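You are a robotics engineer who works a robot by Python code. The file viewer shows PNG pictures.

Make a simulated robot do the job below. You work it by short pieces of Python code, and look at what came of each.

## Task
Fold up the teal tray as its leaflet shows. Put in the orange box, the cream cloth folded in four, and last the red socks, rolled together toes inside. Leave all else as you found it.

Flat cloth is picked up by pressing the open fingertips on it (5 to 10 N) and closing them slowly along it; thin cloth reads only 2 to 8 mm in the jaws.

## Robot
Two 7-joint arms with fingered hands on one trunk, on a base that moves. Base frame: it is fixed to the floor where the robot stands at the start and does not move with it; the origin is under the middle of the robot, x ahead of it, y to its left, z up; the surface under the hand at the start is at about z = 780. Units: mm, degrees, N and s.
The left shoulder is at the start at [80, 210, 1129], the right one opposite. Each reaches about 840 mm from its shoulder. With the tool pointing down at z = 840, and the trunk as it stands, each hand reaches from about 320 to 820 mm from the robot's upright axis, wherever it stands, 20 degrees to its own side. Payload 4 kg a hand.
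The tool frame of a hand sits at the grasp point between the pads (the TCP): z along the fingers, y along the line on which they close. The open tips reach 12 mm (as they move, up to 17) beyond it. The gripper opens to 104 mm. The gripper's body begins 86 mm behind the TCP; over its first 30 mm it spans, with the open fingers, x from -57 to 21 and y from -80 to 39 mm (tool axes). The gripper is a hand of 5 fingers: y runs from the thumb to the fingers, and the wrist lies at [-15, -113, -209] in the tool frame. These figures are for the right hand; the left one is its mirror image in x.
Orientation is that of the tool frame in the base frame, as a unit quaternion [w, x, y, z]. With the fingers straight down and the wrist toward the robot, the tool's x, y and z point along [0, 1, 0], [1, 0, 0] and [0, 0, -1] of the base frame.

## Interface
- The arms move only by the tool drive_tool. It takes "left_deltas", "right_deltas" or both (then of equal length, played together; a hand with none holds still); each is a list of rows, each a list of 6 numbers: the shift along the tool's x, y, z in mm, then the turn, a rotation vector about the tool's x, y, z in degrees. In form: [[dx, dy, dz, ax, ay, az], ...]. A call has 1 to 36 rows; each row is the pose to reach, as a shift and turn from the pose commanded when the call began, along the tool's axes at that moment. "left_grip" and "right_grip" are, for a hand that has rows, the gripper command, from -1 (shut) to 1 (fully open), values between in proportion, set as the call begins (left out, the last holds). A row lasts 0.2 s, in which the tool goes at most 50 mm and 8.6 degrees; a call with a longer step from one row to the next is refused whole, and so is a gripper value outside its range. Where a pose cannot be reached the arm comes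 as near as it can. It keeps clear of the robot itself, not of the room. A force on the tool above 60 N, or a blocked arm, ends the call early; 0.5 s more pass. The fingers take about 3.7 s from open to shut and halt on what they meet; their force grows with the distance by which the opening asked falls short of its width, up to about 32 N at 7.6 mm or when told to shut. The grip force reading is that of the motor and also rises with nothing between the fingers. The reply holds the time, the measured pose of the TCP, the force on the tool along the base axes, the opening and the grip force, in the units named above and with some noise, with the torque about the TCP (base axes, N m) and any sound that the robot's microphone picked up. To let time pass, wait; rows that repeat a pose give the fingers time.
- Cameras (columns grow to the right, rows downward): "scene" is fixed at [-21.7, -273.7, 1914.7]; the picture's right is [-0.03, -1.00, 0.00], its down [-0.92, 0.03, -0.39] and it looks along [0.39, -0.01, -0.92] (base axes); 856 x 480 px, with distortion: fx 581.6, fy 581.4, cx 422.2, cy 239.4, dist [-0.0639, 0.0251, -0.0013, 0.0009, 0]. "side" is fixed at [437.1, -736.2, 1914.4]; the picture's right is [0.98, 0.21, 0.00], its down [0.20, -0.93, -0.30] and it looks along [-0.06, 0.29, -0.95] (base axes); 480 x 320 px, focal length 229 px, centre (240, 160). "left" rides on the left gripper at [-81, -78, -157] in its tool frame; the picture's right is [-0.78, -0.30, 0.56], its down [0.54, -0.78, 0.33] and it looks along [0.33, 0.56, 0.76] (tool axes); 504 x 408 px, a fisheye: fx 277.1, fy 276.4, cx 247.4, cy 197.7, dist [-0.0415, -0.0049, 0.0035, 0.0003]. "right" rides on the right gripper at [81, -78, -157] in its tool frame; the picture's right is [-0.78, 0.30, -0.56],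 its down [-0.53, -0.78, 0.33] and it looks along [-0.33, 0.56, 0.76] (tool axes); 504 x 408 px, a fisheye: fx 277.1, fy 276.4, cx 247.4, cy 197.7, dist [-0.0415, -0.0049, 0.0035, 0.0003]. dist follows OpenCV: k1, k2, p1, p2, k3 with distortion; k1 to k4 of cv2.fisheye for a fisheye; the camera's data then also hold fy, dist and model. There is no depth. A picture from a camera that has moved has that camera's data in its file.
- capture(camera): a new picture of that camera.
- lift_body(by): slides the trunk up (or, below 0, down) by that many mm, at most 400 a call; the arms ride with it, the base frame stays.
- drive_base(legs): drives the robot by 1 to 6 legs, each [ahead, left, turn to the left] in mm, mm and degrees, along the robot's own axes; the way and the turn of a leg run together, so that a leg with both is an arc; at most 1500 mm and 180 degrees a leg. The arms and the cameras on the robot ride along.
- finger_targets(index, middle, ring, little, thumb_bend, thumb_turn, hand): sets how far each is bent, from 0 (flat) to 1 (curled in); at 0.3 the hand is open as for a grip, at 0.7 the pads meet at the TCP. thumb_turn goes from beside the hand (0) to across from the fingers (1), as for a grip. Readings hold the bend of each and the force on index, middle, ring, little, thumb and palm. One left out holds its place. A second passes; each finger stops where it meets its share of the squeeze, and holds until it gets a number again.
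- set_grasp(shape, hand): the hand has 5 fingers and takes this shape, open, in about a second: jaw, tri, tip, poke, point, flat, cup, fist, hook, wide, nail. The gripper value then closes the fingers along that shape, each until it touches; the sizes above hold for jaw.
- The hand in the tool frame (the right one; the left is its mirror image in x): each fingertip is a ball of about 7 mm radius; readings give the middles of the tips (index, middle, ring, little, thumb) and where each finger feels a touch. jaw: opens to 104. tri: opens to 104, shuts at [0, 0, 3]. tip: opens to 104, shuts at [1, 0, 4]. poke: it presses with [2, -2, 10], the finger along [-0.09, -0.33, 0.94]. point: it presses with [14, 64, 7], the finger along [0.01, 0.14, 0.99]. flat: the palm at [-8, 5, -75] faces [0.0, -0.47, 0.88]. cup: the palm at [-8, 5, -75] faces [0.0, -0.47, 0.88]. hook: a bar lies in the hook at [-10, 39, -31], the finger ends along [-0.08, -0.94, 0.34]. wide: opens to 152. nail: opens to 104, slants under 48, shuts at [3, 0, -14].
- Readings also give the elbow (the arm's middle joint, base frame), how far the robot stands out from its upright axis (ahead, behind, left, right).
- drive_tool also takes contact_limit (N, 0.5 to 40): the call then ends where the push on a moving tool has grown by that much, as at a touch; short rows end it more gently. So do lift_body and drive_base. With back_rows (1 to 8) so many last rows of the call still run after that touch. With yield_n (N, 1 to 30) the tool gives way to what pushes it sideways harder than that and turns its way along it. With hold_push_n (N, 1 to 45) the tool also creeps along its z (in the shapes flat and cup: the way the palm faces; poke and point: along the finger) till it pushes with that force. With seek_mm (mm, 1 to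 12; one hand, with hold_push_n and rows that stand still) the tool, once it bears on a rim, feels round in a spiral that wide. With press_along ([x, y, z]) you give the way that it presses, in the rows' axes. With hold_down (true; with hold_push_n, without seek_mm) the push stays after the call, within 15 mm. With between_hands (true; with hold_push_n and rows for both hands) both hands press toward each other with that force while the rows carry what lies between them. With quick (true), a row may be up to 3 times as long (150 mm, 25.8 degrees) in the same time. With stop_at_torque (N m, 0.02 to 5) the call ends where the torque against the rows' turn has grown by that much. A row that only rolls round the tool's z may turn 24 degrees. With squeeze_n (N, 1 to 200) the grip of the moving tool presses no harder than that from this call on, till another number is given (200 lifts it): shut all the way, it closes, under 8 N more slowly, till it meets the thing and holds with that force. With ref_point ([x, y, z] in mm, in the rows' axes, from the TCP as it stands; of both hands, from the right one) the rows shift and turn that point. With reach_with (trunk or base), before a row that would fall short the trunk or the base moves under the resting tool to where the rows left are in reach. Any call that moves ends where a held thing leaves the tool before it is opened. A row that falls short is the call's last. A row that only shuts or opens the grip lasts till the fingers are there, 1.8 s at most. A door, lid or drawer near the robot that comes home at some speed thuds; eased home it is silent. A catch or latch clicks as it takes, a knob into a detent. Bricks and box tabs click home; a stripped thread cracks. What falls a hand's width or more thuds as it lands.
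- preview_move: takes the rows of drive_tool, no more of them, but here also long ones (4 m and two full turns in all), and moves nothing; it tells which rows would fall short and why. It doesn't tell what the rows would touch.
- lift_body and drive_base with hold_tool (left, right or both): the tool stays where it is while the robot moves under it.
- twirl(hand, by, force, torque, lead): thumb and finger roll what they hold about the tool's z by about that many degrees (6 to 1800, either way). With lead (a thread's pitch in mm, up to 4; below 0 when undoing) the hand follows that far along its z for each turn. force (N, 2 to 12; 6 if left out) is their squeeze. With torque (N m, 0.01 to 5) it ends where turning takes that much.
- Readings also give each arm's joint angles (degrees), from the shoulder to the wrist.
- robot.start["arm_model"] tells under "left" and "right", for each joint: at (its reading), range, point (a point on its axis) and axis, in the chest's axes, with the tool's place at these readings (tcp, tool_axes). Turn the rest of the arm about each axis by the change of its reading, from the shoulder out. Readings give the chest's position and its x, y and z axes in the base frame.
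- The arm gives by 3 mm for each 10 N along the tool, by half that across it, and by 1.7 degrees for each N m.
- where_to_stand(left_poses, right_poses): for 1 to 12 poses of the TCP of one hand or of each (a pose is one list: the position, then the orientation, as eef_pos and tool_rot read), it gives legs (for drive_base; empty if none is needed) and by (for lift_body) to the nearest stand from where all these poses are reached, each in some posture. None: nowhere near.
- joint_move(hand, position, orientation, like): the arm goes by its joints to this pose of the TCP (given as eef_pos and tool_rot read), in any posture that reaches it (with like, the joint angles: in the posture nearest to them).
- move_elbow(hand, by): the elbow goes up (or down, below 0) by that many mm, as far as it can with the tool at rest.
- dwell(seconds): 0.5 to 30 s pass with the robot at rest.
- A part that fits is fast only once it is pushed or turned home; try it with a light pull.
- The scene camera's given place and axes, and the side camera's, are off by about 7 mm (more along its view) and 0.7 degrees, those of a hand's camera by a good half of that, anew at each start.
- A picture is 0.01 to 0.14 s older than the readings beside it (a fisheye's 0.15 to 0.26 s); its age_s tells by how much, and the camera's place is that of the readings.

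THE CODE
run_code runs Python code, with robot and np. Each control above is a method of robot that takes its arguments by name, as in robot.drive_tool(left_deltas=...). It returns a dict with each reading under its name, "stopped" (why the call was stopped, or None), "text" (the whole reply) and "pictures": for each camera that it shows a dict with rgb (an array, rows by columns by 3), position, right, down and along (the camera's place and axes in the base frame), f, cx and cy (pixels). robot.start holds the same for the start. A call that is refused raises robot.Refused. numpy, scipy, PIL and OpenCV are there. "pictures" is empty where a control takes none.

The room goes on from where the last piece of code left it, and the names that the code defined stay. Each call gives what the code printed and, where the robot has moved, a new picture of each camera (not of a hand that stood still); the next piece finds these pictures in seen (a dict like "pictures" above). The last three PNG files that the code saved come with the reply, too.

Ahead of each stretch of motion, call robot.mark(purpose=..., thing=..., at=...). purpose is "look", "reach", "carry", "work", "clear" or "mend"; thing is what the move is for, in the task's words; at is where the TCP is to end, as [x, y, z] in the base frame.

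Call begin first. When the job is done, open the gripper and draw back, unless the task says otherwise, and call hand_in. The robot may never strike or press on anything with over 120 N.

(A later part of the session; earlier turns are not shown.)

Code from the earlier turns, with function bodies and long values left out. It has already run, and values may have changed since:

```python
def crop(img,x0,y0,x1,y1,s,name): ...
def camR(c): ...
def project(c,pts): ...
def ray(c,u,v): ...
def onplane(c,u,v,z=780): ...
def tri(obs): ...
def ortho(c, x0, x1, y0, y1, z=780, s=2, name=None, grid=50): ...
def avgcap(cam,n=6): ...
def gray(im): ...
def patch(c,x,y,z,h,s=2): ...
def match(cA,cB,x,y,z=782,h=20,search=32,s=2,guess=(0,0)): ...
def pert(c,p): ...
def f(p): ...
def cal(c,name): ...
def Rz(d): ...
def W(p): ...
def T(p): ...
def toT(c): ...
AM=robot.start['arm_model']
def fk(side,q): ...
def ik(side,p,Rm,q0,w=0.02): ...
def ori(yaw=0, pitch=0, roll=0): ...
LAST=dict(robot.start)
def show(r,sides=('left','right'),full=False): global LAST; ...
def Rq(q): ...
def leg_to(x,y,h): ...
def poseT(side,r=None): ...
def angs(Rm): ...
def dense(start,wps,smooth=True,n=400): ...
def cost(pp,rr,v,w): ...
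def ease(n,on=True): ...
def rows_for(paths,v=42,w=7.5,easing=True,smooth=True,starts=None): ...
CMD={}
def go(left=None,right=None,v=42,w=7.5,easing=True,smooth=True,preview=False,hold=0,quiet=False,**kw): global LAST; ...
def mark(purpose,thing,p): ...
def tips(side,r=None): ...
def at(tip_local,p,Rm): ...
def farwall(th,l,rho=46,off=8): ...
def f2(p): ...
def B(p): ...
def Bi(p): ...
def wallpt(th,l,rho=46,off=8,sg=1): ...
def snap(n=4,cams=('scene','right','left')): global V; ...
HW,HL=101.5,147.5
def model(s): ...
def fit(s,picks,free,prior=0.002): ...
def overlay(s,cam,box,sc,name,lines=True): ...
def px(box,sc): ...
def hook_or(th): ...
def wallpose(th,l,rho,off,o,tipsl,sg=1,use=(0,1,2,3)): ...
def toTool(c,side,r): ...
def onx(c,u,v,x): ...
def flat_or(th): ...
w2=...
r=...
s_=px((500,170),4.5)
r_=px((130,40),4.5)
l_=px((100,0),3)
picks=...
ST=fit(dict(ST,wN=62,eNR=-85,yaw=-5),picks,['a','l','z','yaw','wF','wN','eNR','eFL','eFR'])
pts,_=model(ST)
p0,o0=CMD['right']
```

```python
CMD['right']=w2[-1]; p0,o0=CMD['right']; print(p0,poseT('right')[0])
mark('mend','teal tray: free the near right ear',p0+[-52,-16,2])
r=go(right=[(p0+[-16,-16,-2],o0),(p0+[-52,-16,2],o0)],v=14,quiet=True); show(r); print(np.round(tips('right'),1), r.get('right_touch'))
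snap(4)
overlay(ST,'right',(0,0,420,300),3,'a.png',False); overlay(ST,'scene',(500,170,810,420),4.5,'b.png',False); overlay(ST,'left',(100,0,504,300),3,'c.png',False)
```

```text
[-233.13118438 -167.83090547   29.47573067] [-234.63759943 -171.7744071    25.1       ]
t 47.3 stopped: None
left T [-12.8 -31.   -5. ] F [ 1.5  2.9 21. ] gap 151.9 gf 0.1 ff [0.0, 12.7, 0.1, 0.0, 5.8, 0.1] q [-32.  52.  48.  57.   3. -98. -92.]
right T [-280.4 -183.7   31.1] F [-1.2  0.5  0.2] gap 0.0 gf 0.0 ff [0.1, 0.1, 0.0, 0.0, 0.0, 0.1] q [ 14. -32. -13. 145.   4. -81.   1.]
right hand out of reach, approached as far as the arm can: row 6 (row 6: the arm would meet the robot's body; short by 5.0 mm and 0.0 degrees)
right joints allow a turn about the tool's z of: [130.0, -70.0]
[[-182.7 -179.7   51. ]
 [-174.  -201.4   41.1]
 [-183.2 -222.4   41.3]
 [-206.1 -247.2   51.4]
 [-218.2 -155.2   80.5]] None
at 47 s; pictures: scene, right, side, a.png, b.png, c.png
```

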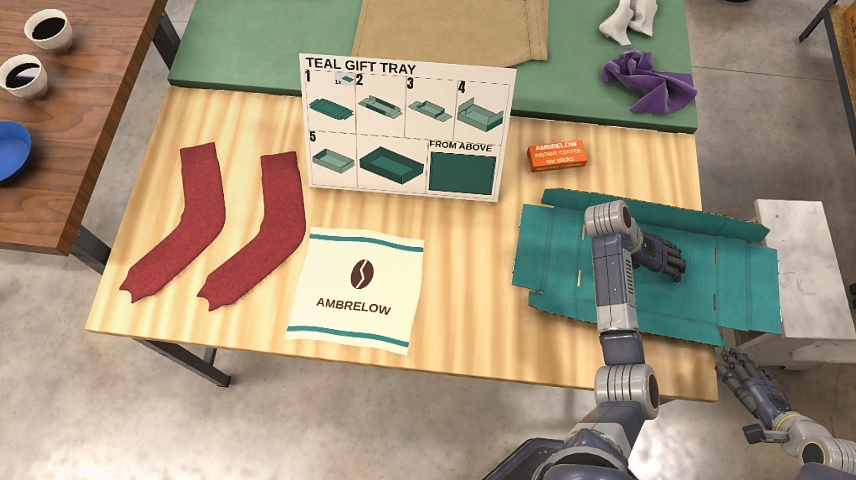

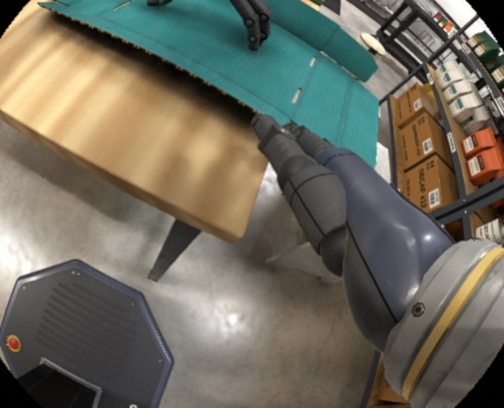

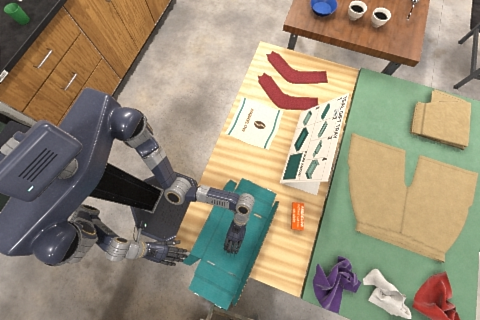

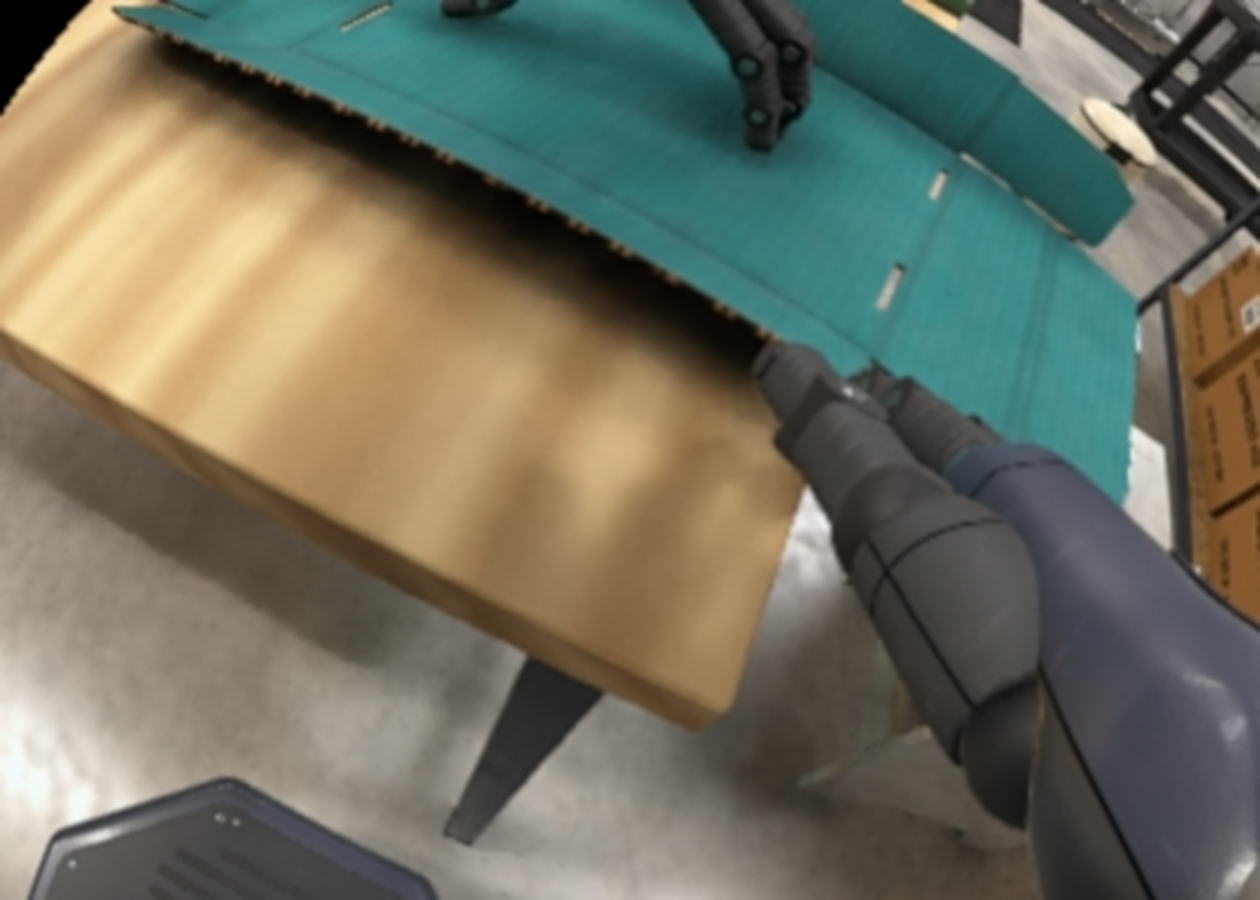

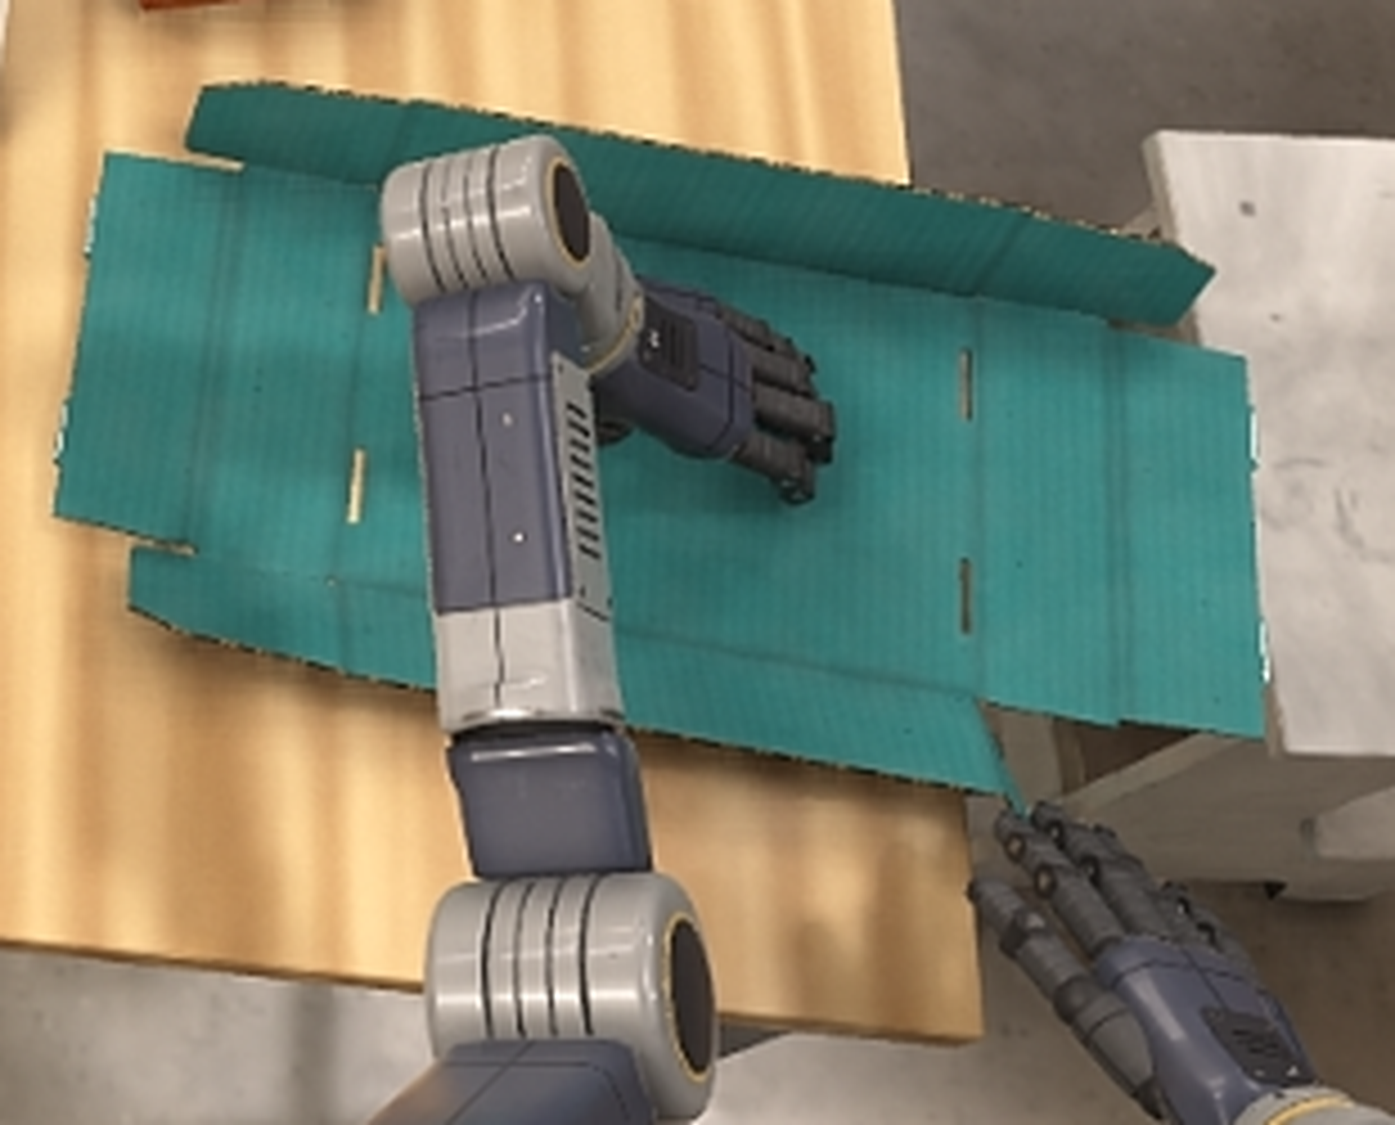

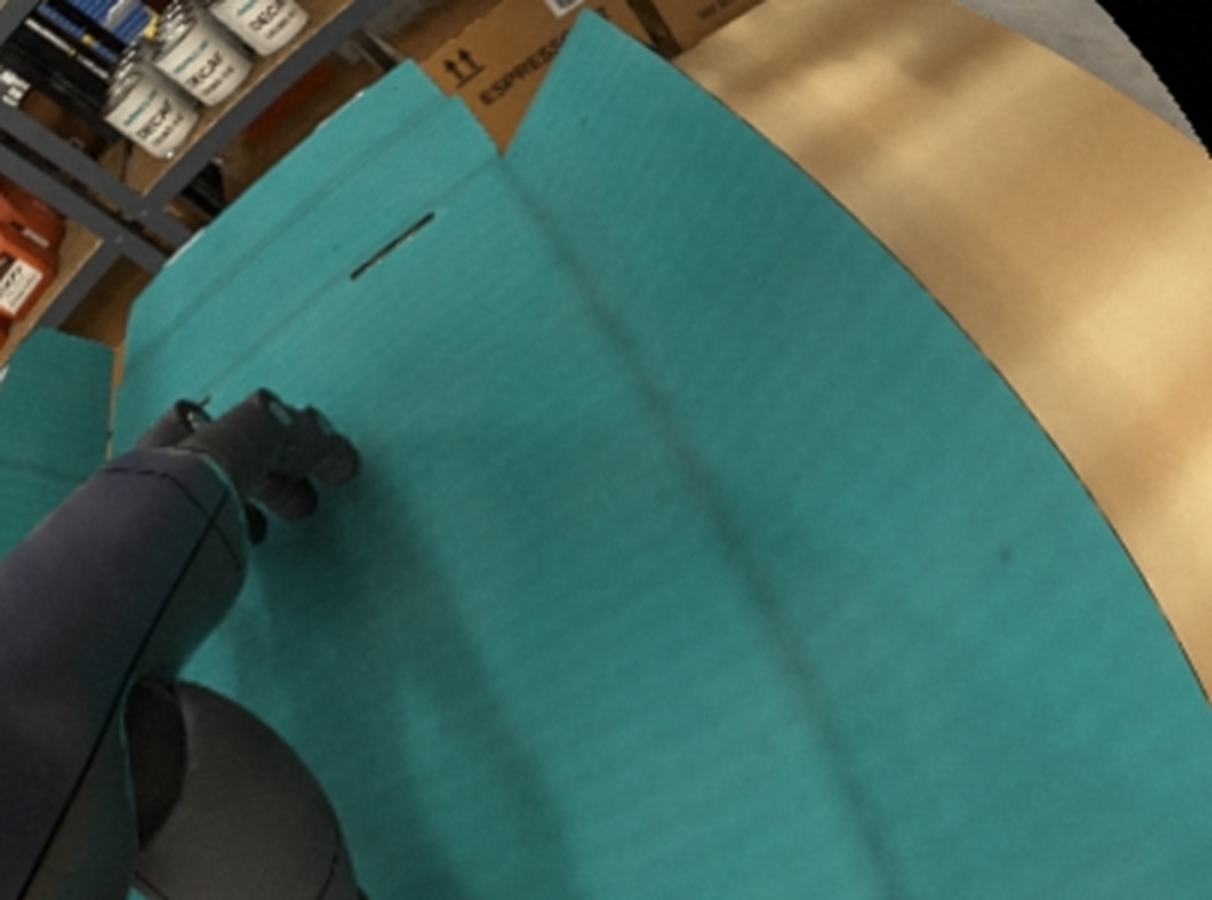

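```python
s_=px((500,170),4.5); r_=px((0,0),3); l_=px((100,0),3)
picks=[('scene','iFL',s_(106,153)),('scene','iNL',s_(54,515)),('scene','sNL',s_(356,486)),('scene','sFR',s_(966,383)),('scene','sNR',s_(966,596)),('scene','iNR',s_(1264,738)),('scene','iFR',s_(1246,356)),('scene','eFL4',s_(268,81)),('scene','eFR3',s_(1216,270)),('scene','eNL3',s_(129,608)),('scene','wNR',s_(1008,796)),
('left','sNRo',l_(433,215)),('left','sNRi',l_(352,277)),('left','wNR',l_(587,8)),('left','hNR',l_(502,156)),('right','eNL3',r_(113,9))]
ST=fit(dict(ST,wN=33,eNR=-60),picks,['a','l','z','yaw','wF','wN'])
BC=np.array([ST['a'],ST['l'],3.]); BA=ST['yaw']
FLAT=np.array(LAST['right_fingertips']); FM=FLAT[[1,0,2,3]]
CMD.pop('right',None)
oN=ori(BA+16,-8,8)
def mid(p,o=oN): return at(FLAT[1],p,o)
w1=[mid(B((-176,-115,34)),ori(BA+12,-8,10)),mid(B((-174,-84,22))),mid(B((-162,-78,10))),mid(B((-143,-78,10)))]
w2=[mid(wallpt(th,-78,rho,off,-1)) for th,rho,off in((48,43,9),(65,45,8),(85,46,8),(105,46,8),(124,46,8),(141,46,8))]
for p,o in w1+w2: print(np.round([Bi(x) for x in FLAT@o.T+p]).tolist())
r=go(right=w1+w2,preview=True,v=16)
```

```text
{'a': 5.1, 'l': -58.0, 'z': 3.0, 'yaw': -4.7, 'wF': 73.7, 'wN': 29.1} res [0.4 0.5 1.1 0.3 0.1 0.8 0.2 2.6 0.4 0.7 0.6 0.6 0.4 0.2 1.2 1. ]
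[[-189.0, -96.0, 44.0], [-176.0, -115.0, 34.0], [-180.0, -138.0, 35.0], [-195.0, -167.0, 47.0], [-227.0, -80.0, 76.0]]
[[-189.0, -66.0, 32.0], [-174.0, -84.0, 22.0], [-176.0, -107.0, 24.0], [-190.0, -137.0, 37.0], [-228.0, -51.0, 62.0]]
[[-177.0, -60.0, 20.0], [-162.0, -78.0, 10.0], [-164.0, -101.0, 12.0], [-178.0, -131.0, 25.0], [-216.0, -45.0, 50.0]]
[[-158.0, -60.0, 20.0], [-143.0, -78.0, 10.0], [-145.0, -101.0, 12.0], [-159.0, -131.0, 25.0], [-197.0, -45.0, 50.0]]
[[-151.0, -60.0, 35.0], [-137.0, -78.0, 26.0], [-139.0, -101.0, 28.0], [-152.0, -131.0, 41.0], [-191.0, -45.0, 66.0]]
[[-142.0, -60.0, 47.0], [-128.0, -78.0, 37.0], [-130.0, -101.0, 39.0], [-143.0, -131.0, 52.0], [-182.0, -45.0, 78.0]]
[[-128.0, -60.0, 55.0], [-113.0, -78.0, 45.0], [-116.0, -101.0, 47.0], [-129.0, -131.0, 60.0], [-168.0, -45.0, 85.0]]
[[-112.0, -60.0, 56.0], [-97.0, -78.0, 47.0], [-99.0, -101.0, 48.0], [-113.0, -131.0, 61.0], [-152.0, -45.0, 87.0]]
[[-97.0, -60.0, 52.0], [-82.0, -78.0, 43.0], [-85.0, -101.0, 44.0], [-98.0, -131.0, 57.0], [-137.0, -45.0, 83.0]]
[[-85.0, -60.0, 45.0], [-71.0, -78.0, 35.0], [-73.0, -101.0, 37.0], [-86.0, -131.0, 50.0], [-125.0, -45.0, 75.0]]
14 rows; right hand would fall short: row 1 (row 1: the arm would meet the robot's body; short by 3.0 mm and 1.0 degrees; another posture of the arm reaches the last pose; with reach_with the robot looks for a place from which the rows are in reach)
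right fingertips at the last pose, as now bent (base frame): [[309.0, -809.0, 827.0], [319.0, -831.0, 818.0], [312.0, -852.0, 820.0], [292.0, -878.0, 832.0], [272.0, -786.0, 858.0]]
at 47 s; pictures: scene, side
```

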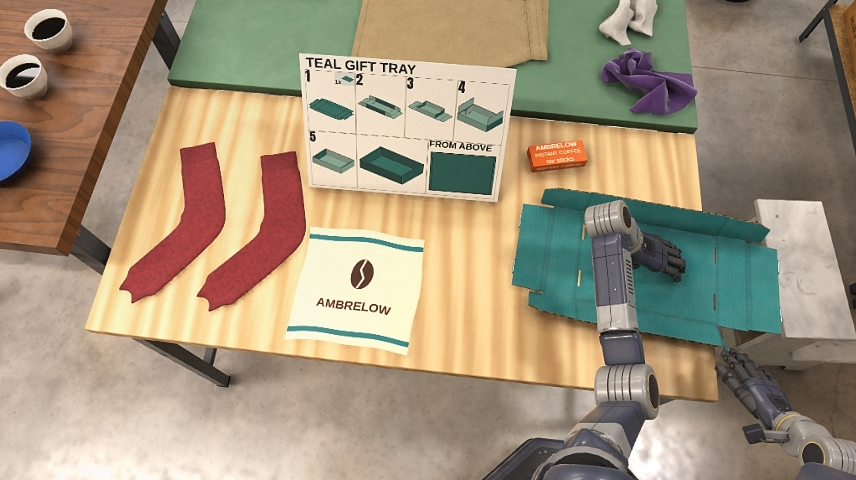

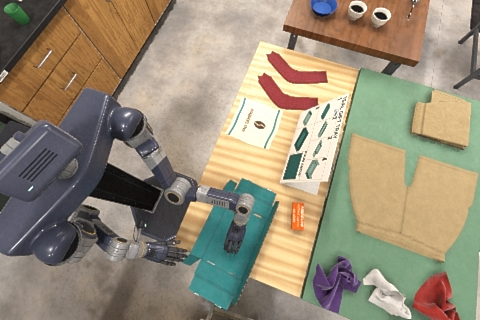

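```python
mark('mend','teal tray, near long wall: give the arm room',poseT('right')[0])
r=robot.move_elbow(hand='right',by=90); show(r,('right',)); print(r['right_elbow'],T(r['right_elbow']))
w1=[mid(B((-176,-115,34)),ori(BA+12,-8,10)),mid(B((-174,-84,22))),mid(B((-163,-78,9))),mid(B((-146,-78,8.5)))]
r=go(right=w1+w2,preview=True,v=16)
```

```text
t 50.1 stopped: None
right T [-279.9 -184.2   30.9] F [-0.6  0.1  0.9] gap 0.0 gf 0.0 ff [0.0, 0.0, 0.1, 0.1, 0.0, 0.1] q [-83. -56.  43. 145.  10. -72.  68.]
[-179.0, -1129.0, 975.1] [-522.30278962 -494.72868924  195.1       ]
14 rows; right hand would fall short: row 1 (row 1: the arm would meet the robot's body; short by 3.0 mm and 1.0 degrees; another posture of the arm reaches the last pose; with reach_with the robot looks for a place from which the rows are in reach)
right fingertips at the last pose, as now bent (base frame): [[308.0, -808.0, 827.0], [318.0, -829.0, 818.0], [312.0, -851.0, 820.0], [292.0, -877.0, 832.0], [272.0, -785.0, 858.0]]
at 50 s; pictures: scene, side
```

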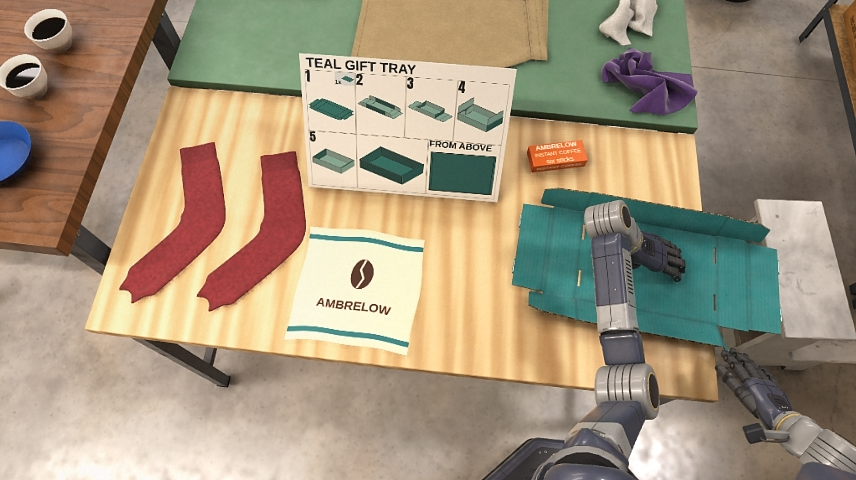

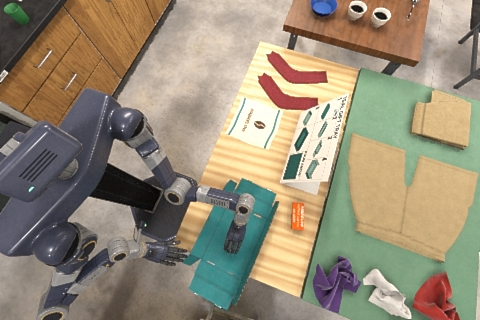

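```python
def shoulder(side):
    return T(np.array(LAST['chest position'])+np.array(LAST['chest axes']).T@np.array(AM[side]['point'][1]))
def wristd(side,pose): return np.linalg.norm(pose[0]+pose[1]@np.array([-15 if side=='right' else 15,-113,-209])-shoulder(side))
oN=ori(BA+16,-15,8)
def mid(p,o=None): return at(FLAT[1],p,oN if o is None else o)
w1=[mid(B((-172,-116,36)),ori(BA+11,-12,11)),mid(B((-172,-86,22))),mid(B((-164,-78,9.5))),mid(B((-149,-78,8.5)))]
w2=[mid(wallpt(th,-78,rho,off,-1),ori(BA+16,pt,8)) for th,rho,off,pt in((48,46,11,-13),(65,46,8,-10),(85,46,8,-8),(105,46,8,-8),(124,46,8,-8),(141,46,8,-8))]
print(wristd('right',poseT('right')),[round(wristd('right',w)) for w in w1+w2])
for p,o in w1: print(np.round([Bi(x) for x in FLAT@o.T+p]).tolist())
r=go(right=w1+w2,preview=True,v=16)
```

```text
146.53309689257998 [158, 181, 196, 209, 203, 202, 207, 221, 235, 249]
[[-184.0, -97.0, 47.0], [-172.0, -116.0, 36.0], [-176.0, -139.0, 37.0], [-191.0, -168.0, 50.0], [-220.0, -80.0, 81.0]]
[[-185.0, -67.0, 33.0], [-172.0, -86.0, 22.0], [-174.0, -109.0, 25.0], [-186.0, -138.0, 40.0], [-221.0, -52.0, 67.0]]
[[-177.0, -59.0, 20.0], [-164.0, -78.0, 10.0], [-166.0, -101.0, 12.0], [-178.0, -130.0, 28.0], [-213.0, -44.0, 55.0]]
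[[-162.0, -59.0, 19.0], [-149.0, -78.0, 8.0], [-151.0, -101.0, 11.0], [-163.0, -130.0, 27.0], [-198.0, -44.0, 54.0]]
13 rows; right hand would fall short: row 1 (row 1: the arm would meet the robot's body; short by 4.0 mm and 1.0 degrees; another posture of the arm reaches the last pose; with reach_with the robot looks for a place from which the rows are in reach)
right fingertips at the last pose, as now bent (base frame): [[308.0, -808.0, 827.0], [318.0, -829.0, 818.0], [312.0, -851.0, 820.0], [292.0, -877.0, 832.0], [272.0, -785.0, 858.0]]
at 50 s; pictures: scene, side
```

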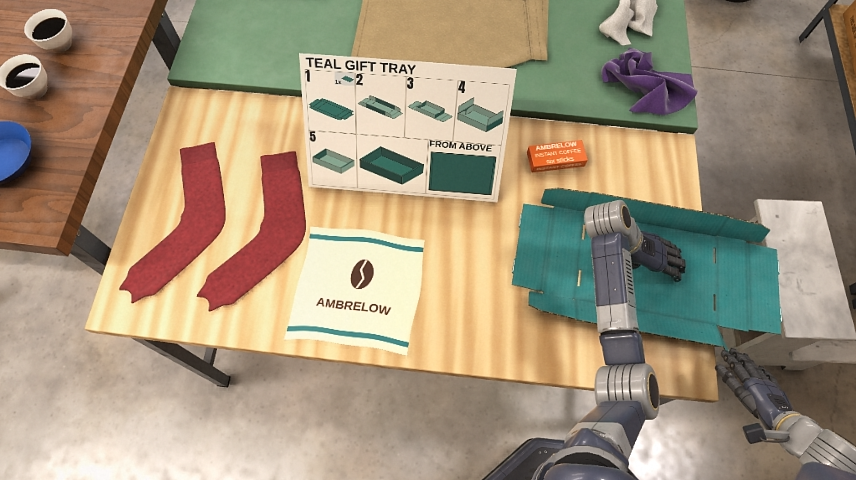

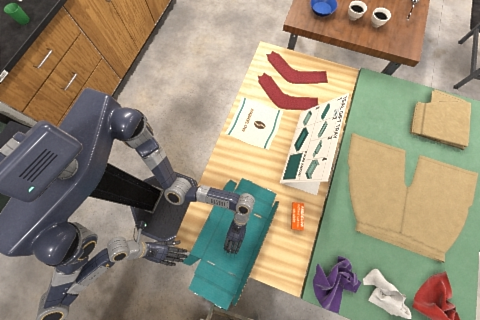

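```python
mark('reach','teal tray, near long wall',w1[-1][0])
r=go(right=w1,v=16); print(np.round([Bi(x) for x in tips('right')],1), r.get('right_touch'),T(r['right_elbow']))
```

```text
t 50.5 stopped: None
right T [-280.5 -181.    33. ] F [-1.   0.1 -0.3] gap 0.0 gf 0.2 ff [0.0, 0.1, 0.0, 0.0, 0.1, 0.0] q [-84. -56.  45. 145.  12. -73.  67.]
right hand out of reach, approached as far as the arm can: row 1 (row 1: the arm would meet the robot's body; short by 3.0 mm and 1.0 degrees)
right joints allow a turn about the tool's z of: [0.0, -120.0]
[[-177.5 -132.7   49.3]
 [-166.8 -153.4   39.2]
 [-173.9 -175.2   39.5]
 [-194.2 -202.1   49.7]
 [-215.  -111.7   79. ]] None [-517.25366896 -494.01009296  193.        ]
at 51 s; pictures: scene, right, side
```

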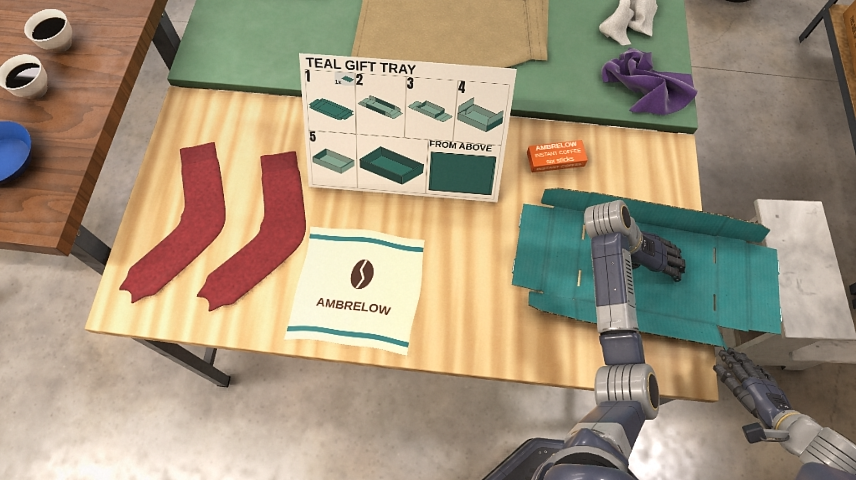

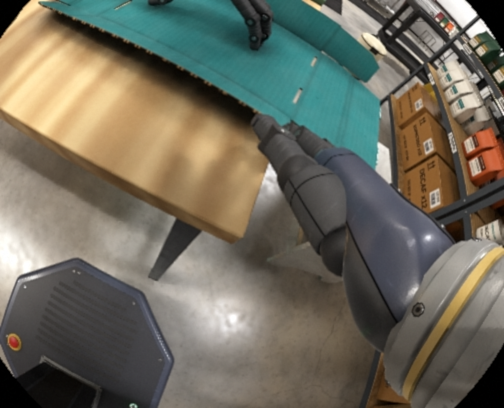

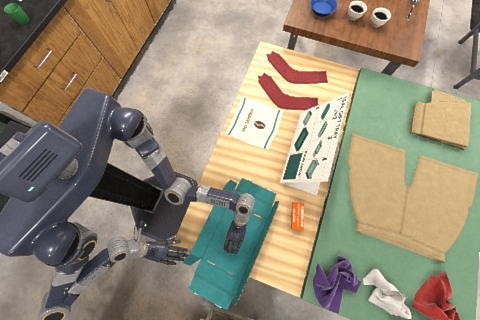

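```python
r=robot.lift_body(by=70,hold_tool='both'); show(r); CMD.clear(); print(r['chest position'],T(r['right_elbow']))
print(wristd('right',poseT('right')),[round(wristd('right',w)) for w in w1+w2])
oN=ori(BA+16,-9,8)
w1=[mid(B((-172,-116,36)),ori(BA+11,-8,11)),mid(B((-172,-86,22))),mid(B((-163,-78,9.5))),mid(B((-147,-78,8.5)))]
w2=[mid(wallpt(th,-78,rho,off,-1),ori(BA+16,pt,8)) for th,rho,off,pt in((48,45,10,-9),(65,46,8,-8),(85,46,8,-8),(105,46,8,-8),(124,46,8,-8),(141,46,8,-8))]
r=go(right=w1+w2,preview=True,v=16)
```

```text
t 52.3 stopped: None
left T [-12.6 -31.1  -5.1] F [ 0.5  3.6 21.9] gap 151.9 gf 0.0 ff [0.1, 14.4, 0.0, 0.0, 6.6, 0.1] q [-30.  48.  49.  48.   4. -88. -97.]
right T [-281.1 -181.7   32.8] F [-1.3 -0.2 -0.9] gap 0.0 gf 0.1 ff [0.1, 0.1, 0.0, 0.0, 0.0, 0.1] q [-80. -56.  31. 133.  -1. -60.  72.]
[-148.3, -665.2, 1198.6] [-530.78658381 -491.89580447  263.        ]
202.4434666906788 [205, 224, 240, 251, 242, 240, 245, 256, 270, 284]
13 rows; every row is in reach
right fingertips at the last pose, as now bent (base frame): [[309.0, -809.0, 827.0], [319.0, -831.0, 818.0], [312.0, -853.0, 820.0], [292.0, -878.0, 832.0], [272.0, -787.0, 858.0]]
at 52 s; pictures: scene, side
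```

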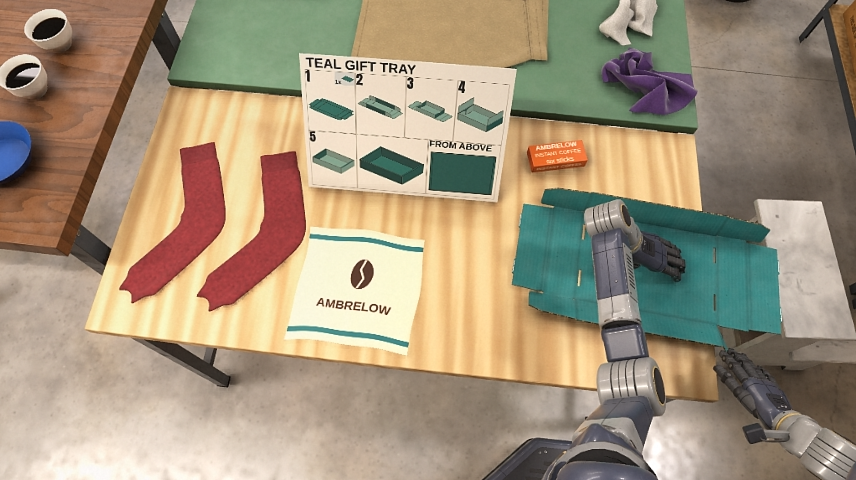

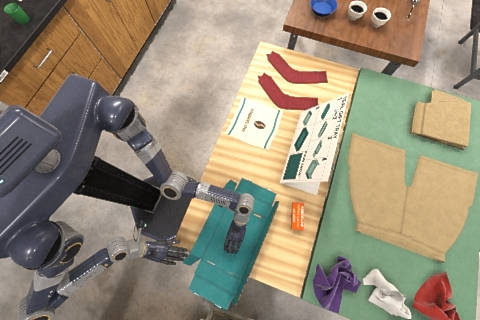

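```python
mark('reach','teal tray, near long wall',w1[-1][0])
r=go(right=w1,v=15); print(np.round([Bi(x) for x in tips('right')],1), r.get('right_touch'),T(r['right_elbow']))
```

```text
t 54.1 stopped: None
right T [-256.8 -131.1    9.3] F [-2.5 -0.3  0.2] gap 0.0 gf 0.0 ff [0.0, 1.3, 0.1, 0.0, 0.0, 0.1] q [-88. -37.  43. 124.  11. -70.  46.]
right joints allow a turn about the tool's z of: [60.0, -80.0]
[[-162.4  -58.9   16.8]
 [-149.1  -76.6    5.5]
 [-150.1 -100.2    9. ]
 [-163.1 -130.1   22.3]
 [-201.5  -44.5   48.3]] [None, [-10.8, 93.7, -42.4], None, None, None] [-498.08608283 -430.67752913  187.        ]
at 54 s; pictures: scene, right, side
```

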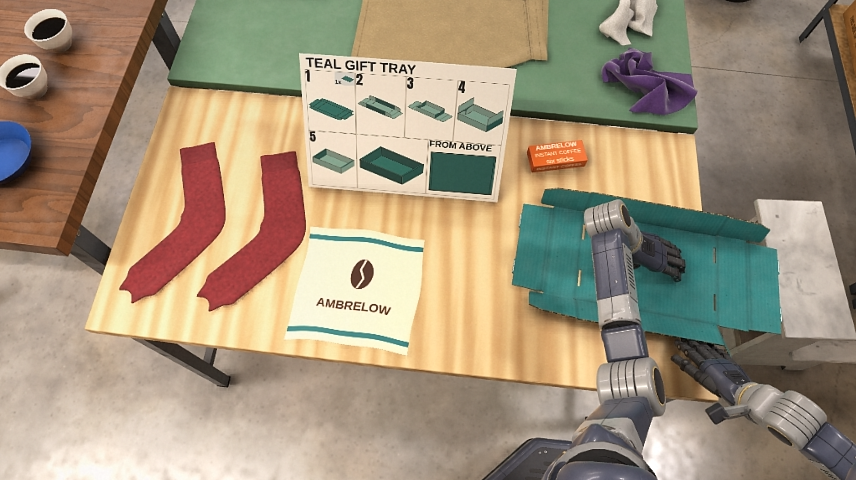

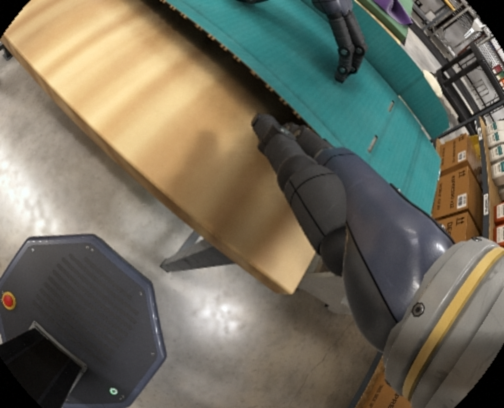

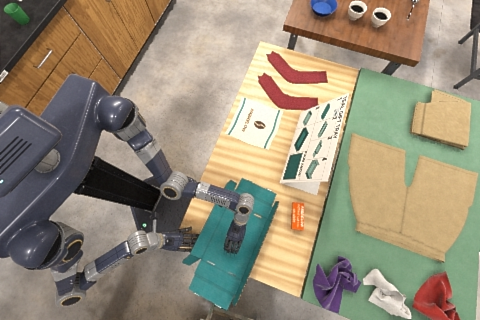

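```python
mark('work','teal tray, near long wall',w2[-1][0])
r=go(right=w2,v=13,hold=3,quiet=True); show(r); print(np.round([Bi(x) for x in tips('right')],1), r.get('right_touch'),T(r['right_elbow']))
```

```text
t 57.0 stopped: None
left T [ -8.8 -32.3  -5. ] F [ 5.   1.1 22.9] gap 151.8 gf 0.0 ff [0.0, 13.9, 0.0, 0.0, 6.7, 0.1] q [-31.  48.  49.  48.   4. -87. -96.]
right T [-178.5 -136.2   36.8] F [-3.5  2.1  5.1] gap 0.0 gf 0.1 ff [0.0, 3.7, 0.0, 0.0, 0.0, 0.1] q [-89. -15.  68. 117.  14. -80.  18.]
right joints allow a turn about the tool's z of: [130.0, -40.0]
[[ -84.5  -57.2   47.8]
 [ -66.5  -74.4   41.5]
 [ -71.1  -99.6   40.4]
 [ -85.1 -128.5   52.6]
 [-124.7  -43.4   78.1]] [None, [-14.1, 116.9, -24.1], None, None, None] [-497.04033366 -324.47062535  131.        ]
at 57 s; pictures: scene, right, left, side
```

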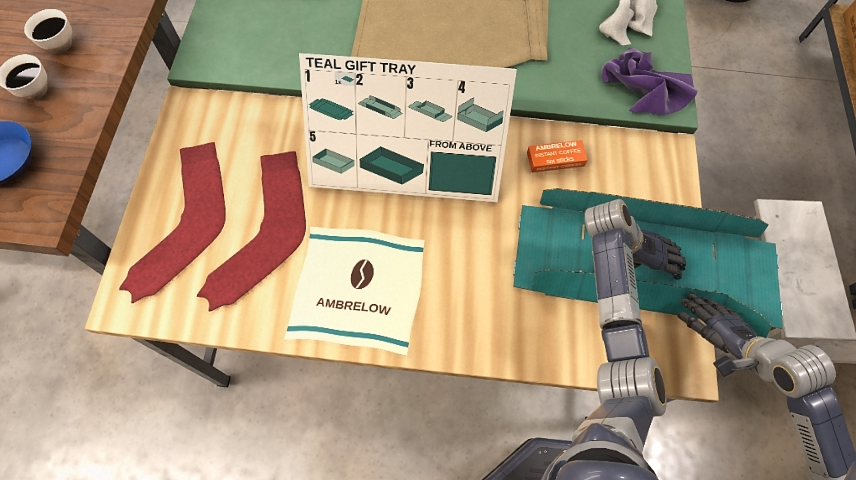

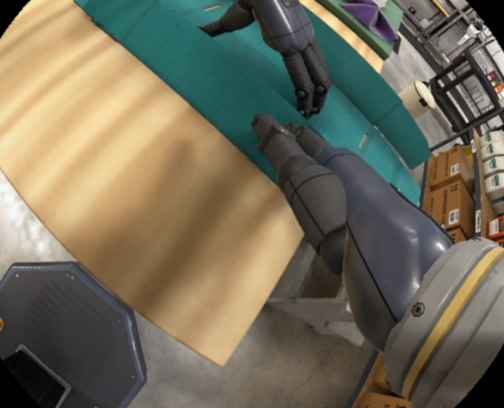

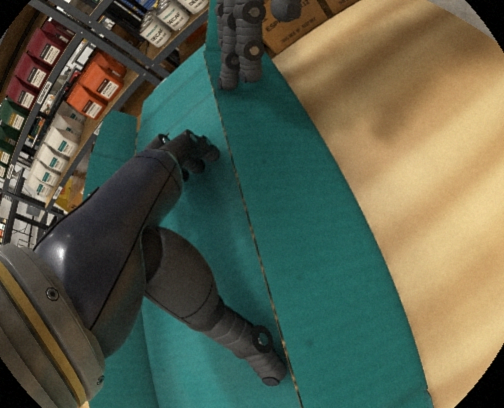

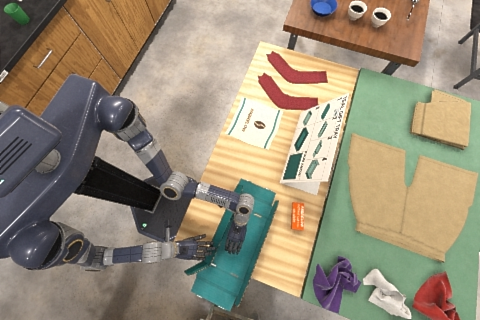

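```python
w3=[mid(wallpt(th,-78,46,8,-1),ori(BA+16,-8,8)) for th in(146,152)]
r=go(right=w3,v=6,hold=5,quiet=True); show(r); print(np.round([Bi(x) for x in tips('right')],1), r.get('right_touch'))
snap(3)
overlay(ST,'scene',(500,170,810,400),4.5,'b.png',False)
```

```text
t 58.9 stopped: None
left T [-11.8 -32.5  -5.2] F [ 3.6  2.  22.4] gap 151.9 gf 0.1 ff [0.1, 13.8, 0.0, 0.0, 6.5, 0.1] q [-30.  49.  49.  47.   4. -88. -97.]
right T [-173.3 -137.    32.9] F [-7.3  1.2  7.4] gap 0.0 gf 0.2 ff [0.0, 9.1, 0.0, 0.0, 0.0, 0.0] q [-89. -14.  68. 116.  13. -78.  17.]
right joints allow a turn about the tool's z of: [130.0, -40.0]
[[ -79.4  -57.9   45.3]
 [ -63.9  -76.7   36.3]
 [ -66.  -100.3   38. ]
 [ -80.2 -129.1   49.8]
 [-120.   -44.    75.1]] [None, [-15.1, 114.2, -19.2], None, None, None]
at 59 s; pictures: scene, right, left, side, b.png
```

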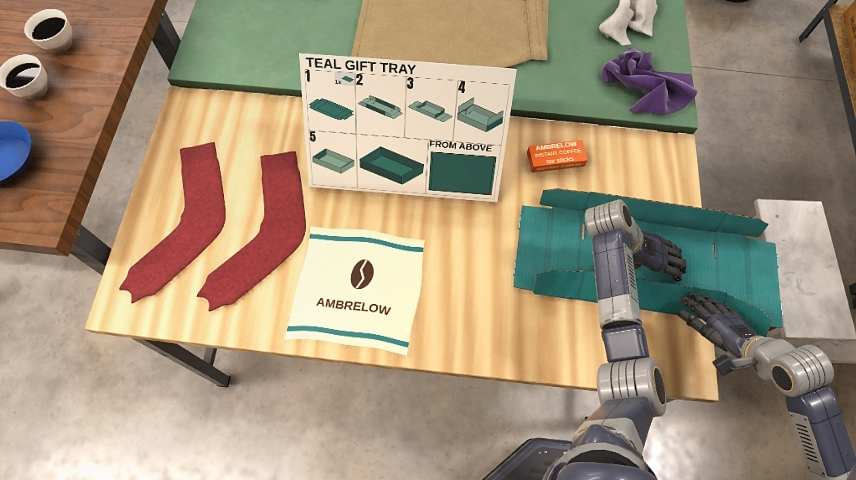

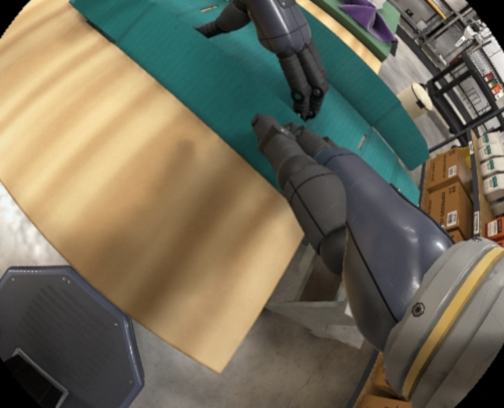

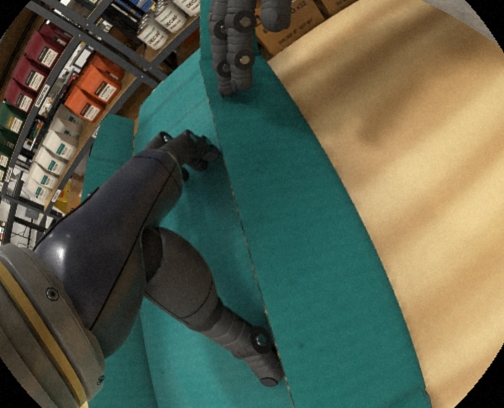

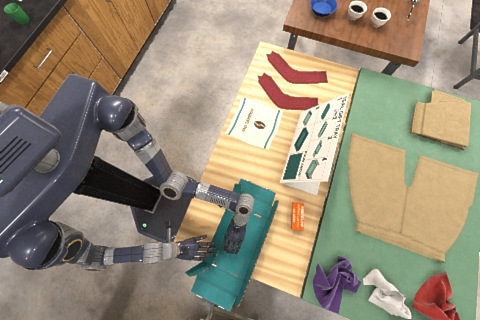

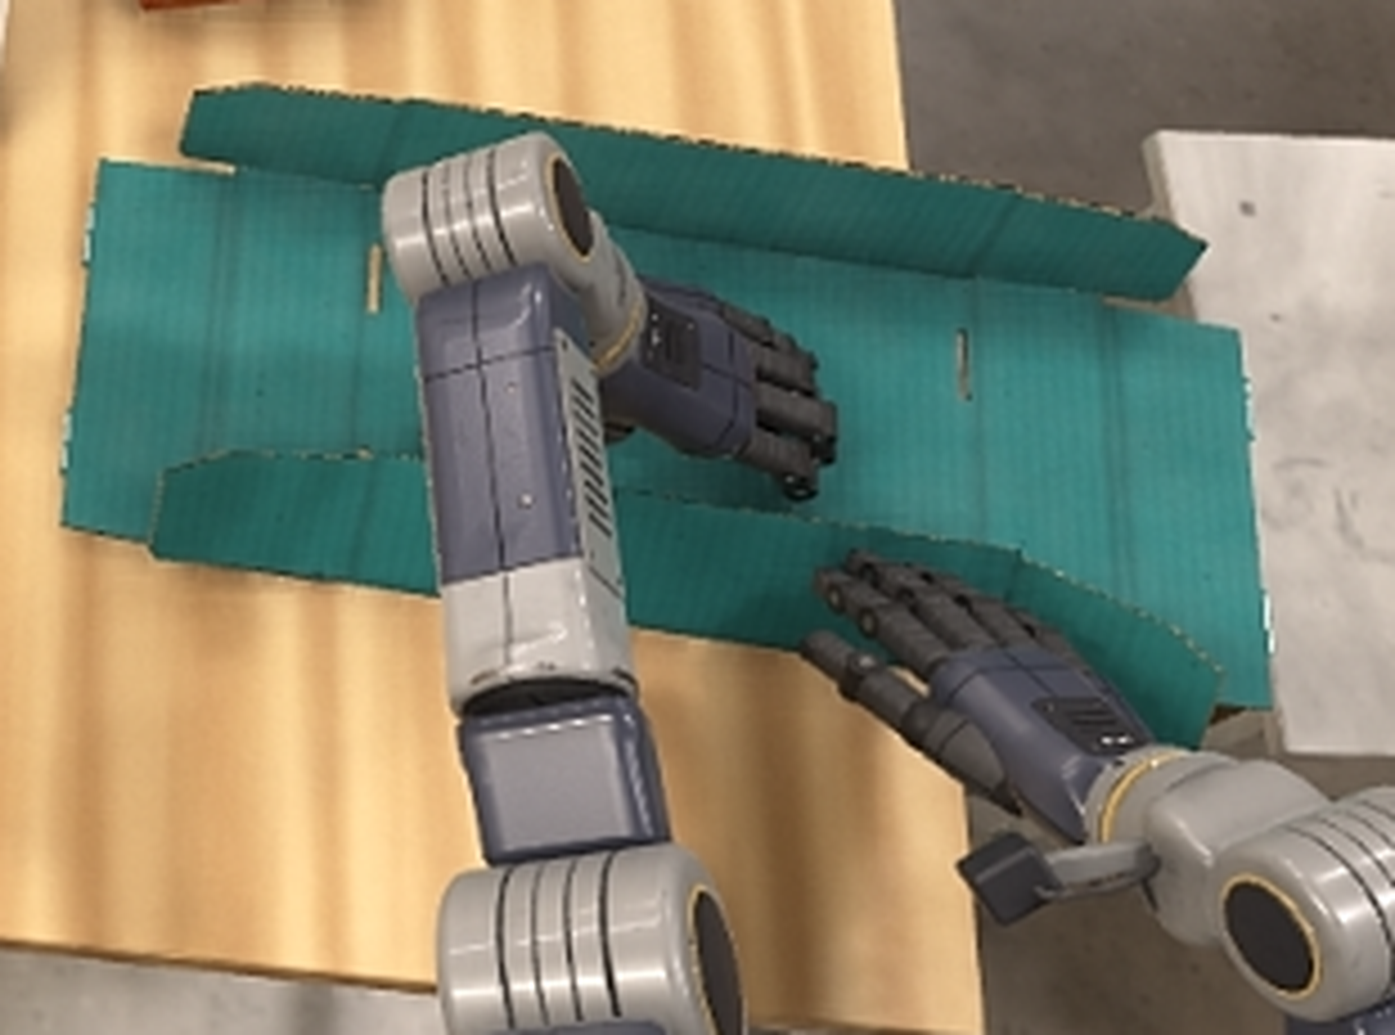

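```python
s_=px((500,170),4.5)
picks=[('scene','iFL',s_(102,159)),('scene','iNL',s_(62,523)),('scene','sFL',s_(374,279)),('scene','sFR',s_(964,364)),('scene','iNR',s_(1272,708)),('scene','iFR',s_(1239,328)),('scene','eFL4',s_(258,85)),('scene','eFR3',s_(1208,243)),('scene','wNR',s_(1019,549)),('scene','eNR3',s_(1222,672)),('scene','eNR4',s_(1172,624))]
ST=fit(dict(ST,wN=140,eNR=-45),picks,['a','l','yaw','wF','wN','eNR'])
def setB(s):
    global BC,BA; BC=np.array([s['a'],s['l'],3.]); BA=s['yaw']
setB(ST)
def caps(tipsl,slopes=(53,48,35),thumb_base=(25,-25,-90)):
    P_=[];R_=[];N_=[]
    for i in range(4):
        p=np.array(tipsl[i],float); sc=1 if i<3 else 0.8; pts=[p]
        for L_,sl in zip((20,22,38),slopes): pts.append(pts[-1]-sc*L_*np.array([0,np.cos(np.radians(sl)),np.sin(np.radians(sl))]))
        for (a,b,ra,rb) in zip(pts[:-1],pts[1:],(6,7.5,8.5),(7.5,8.5,10)):
            for t in np.linspace(0,1,5)[:-1]: P_.append(a+(b-a)*t);R_.append(ra+(rb-ra)*t);N_.append(i)
    a=np.array(tipsl[4],float);b=np.array(thumb_base,float)
    for t in np.linspace(0,1,12): P_.append(a+(b-a)*t);R_.append(np.interp(t,[0,.25,.45,.7,1],[6.5,9.5,10,17,18]));N_.append(4)
    return np.array(P_),np.array(R_),np.array(N_)
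def dpoly(P_,poly):
    poly=np.array(poly); n=np.cross(poly[1]-poly[0],poly[-1]-poly[0]); n/=np.linalg.norm(n)
    d=(P_-poly[0])@n; ins=np.ones(len(P_),bool); de=np.full(len(P_),1e9)
    for i in range(len(poly)):
        a,b=poly[i],poly[(i+1)%len(poly)]; ins&=(np.cross(b-a,P_-a)@n>=0)
        t=np.clip((P_-a)@(b-a)/((b-a)@(b-a)),0,1); de=np.minimum(de,np.linalg.norm(P_-a-t[:,None]*(b-a),axis=1))
    return np.where(ins,np.abs(d),de)
def clear(pose,C,s,only=None):
    P_=C[0]@pose[1].T+pose[0]; pts,polys=model(s); out={}
    for k,pl in polys.items():
        if k[0]=='s' or (only and k not in only): continue
        d=dpoly(P_,[pts[n] for n in pl])-C[1]-1.5; j=d.argmin(); out[k]=(round(float(d[j]),1),int(C[2][j]))
    return out
def earframe(s,name,e):
    sa=1 if name[1]=='F' else -1; sl=1 if name[2]=='L' else -1; t=np.radians(s['w'+name[1]]); e=np.radians(e)
    u=np.array([sa*np.cos(t),0,np.sin(t)]); nrm=np.array([-sa*np.sin(t),0,np.cos(t)]); L_=np.array([0,sl,0.])
    d=L_*np.cos(e)+nrm*np.sin(e); out=L_*np.sin(e)-nrm*np.cos(e); Rb=Rz(s['yaw'])
    return np.array([s['a'],s['l'],3])+Rb@np.array([sa*HW,sl*145,0]),Rb@d,Rb@u,Rb@out
def earpose(s,name,e,tip,o,C,r=55,rho=36,gap=0):
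    h,d,u,out=earframe(s,name,e); p,_=at(tip,h+d*r+u*rho+out*45,o); ss=dict(s,**{name:e})
    for k in range(400):
        if clear((p,o),C,ss,[name])[name][0]<=gap: break
        p=p-out*0.5
    return (p,o)
FC=caps(FLAT)
SE=dict(ST,wN=75,eNR=-45)
wn=[]
for e,yw,rr,rho in((-35,14,48,46),(-10,20,54,42),(20,35,55,38),(50,55,55,35),(80,75,55,33),(110,88,56,33),(140,98,58,33)):
    o=ori(BA+yw,-12,6); ps=earpose(SE,'eNR',e,FLAT[1],o,FC,rr,rho); wn.append(ps)
    print(e,np.round(Bi(ps[0]+o@FLAT[1])),round(wristd('right',ps)),{k:v for k,v in clear(ps,FC,dict(SE,eNR=e)).items() if v[0]<25})
SE2=dict(SE,eNR=74); wf=[]
for e,yw,rr,rho,g in((0,45,62,42,7),(25,45,62,40,0),(55,45,62,37,0),(85,45,62,35,0),(112,42,64,35,0),(140,38,68,35,0)):
    o=ori(BA+yw,-15,4); ps=earpose(SE2,'eFR',e,FLAT[0],o,FC,rr,rho,g); wf.append(ps)
    print(e,np.round(Bi(ps[0]+o@FLAT[0])),round(wristd('right',ps)),{k:v for k,v in clear(ps,FC,dict(SE2,eFR=e)).items() if v[0]<25})
print([np.round(Bi(x)) for x in tips('left')])
```

```text
{'a': 10.2, 'l': -59.1, 'yaw': -2.9, 'wF': 73.8, 'wN': 140.4, 'eNR': -51.1} res [0.2 0.3 1.  0.5 0.3 0.3 1.8 0.4 0.1 0.5 0.5]
-35 [-155. -173.   33.] 226 {'eNR': (-0.3, 2)}
-10 [-133. -196.   35.] 256 {'eNR': (0.0, 2)}
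20 [-100. -199.   40.] 313 {'eNR': (-0.0, 1)}
50 [ -75. -186.   43.] 382 {'eNR': (-0.0, 1)}
80 [ -59. -162.   46.] 445 {'eNR': (-0.0, 1)}
110 [ -57. -133.   46.] 476 {'eNR': (0.0, 1)}
140 [ -64. -109.   44.] 492 {'eNR': (-0.2, 0), 'wN': (22.3, 4)}
0 [ 156. -207.   28.] 595 {'eFR': (-1.4, 4)}
25 [ 101. -208.   42.] 540 {'eFR': (-0.1, 0)}
55 [  68. -188.   48.] 503 {'eFR': (0.0, 0)}
85 [  53. -158.   51.] 481 {'eFR': (-0.0, 0)}
112 [  52. -128.   51.] 468 {'eFR': (0.0, 0)}
140 [  58. -103.   49.] 463 {'eFR': (-0.1, 1), 'wF': (21.1, 2)}
[array([-26., -57.,   9.]), array([-11., -57.,   9.]), array([  8., -55.,  11.]), array([ 25., -49.,  33.]), array([-26., 110.,   7.])]
at 59 s; pictures: none, as the robot has not moved
```

```python
o=ori(BA+16,-9,8)
rel=[mid(wallpt(122,-78,46,8,-1),o),mid(wallpt(96,-80,46,8,-1),o),mid(wallpt(72,-100,46,9,-1),o),mid(B((-141,-138,37)),ori(BA+14,-11,7))]
go(right=rel+wn,preview=True,v=22,w=6.5)
mark('work','teal tray, near right ear',wn[-1][0])
r=go(right=rel+wn,v=22,w=6.5,hold=2,quiet=True); show(r); print(np.round([Bi(x) for x in tips('right')],1), r.get('right_touch'),T(r['right_elbow']))
```

```text
23 rows; every row is in reach
right fingertips at the last pose, as now bent (base frame): [[304.0, -874.0, 836.0], [326.0, -867.0, 827.0], [348.0, -877.0, 830.0], [370.0, -897.0, 844.0], [277.0, -906.0, 869.0]]
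t 68.1 stopped: None
left T [-12.9 -32.4  -5. ] F [-1.   2.4 23. ] gap 151.9 gf 0.1 ff [0.0, 13.8, 0.0, 0.0, 5.9, 0.0] q [-30.  48.  49.  48.   4. -88. -97.]
right T [ -62.2 -272.3   50.5] F [-1.4 -0.6  1.3] gap 0.0 gf 0.0 ff [0.8, 0.1, 0.1, 0.1, 0.0, 0.0] q [  29.   44.  -32.   64.   48. -108.  -85.]
right joints allow a turn about the tool's z of: [270.0, -100.0]
[[ -85.1 -118.3   51.7]
 [ -65.4 -107.9   43.3]
 [ -40.6 -112.9   46.9]
 [ -14.6 -129.6   61.6]
 [-105.5 -155.1   85.2]] [[16.8, 104.2, -24.1], None, None, None, None] [-308.25362274 -345.07591059  193.        ]
at 68 s; pictures: scene, right, side
```

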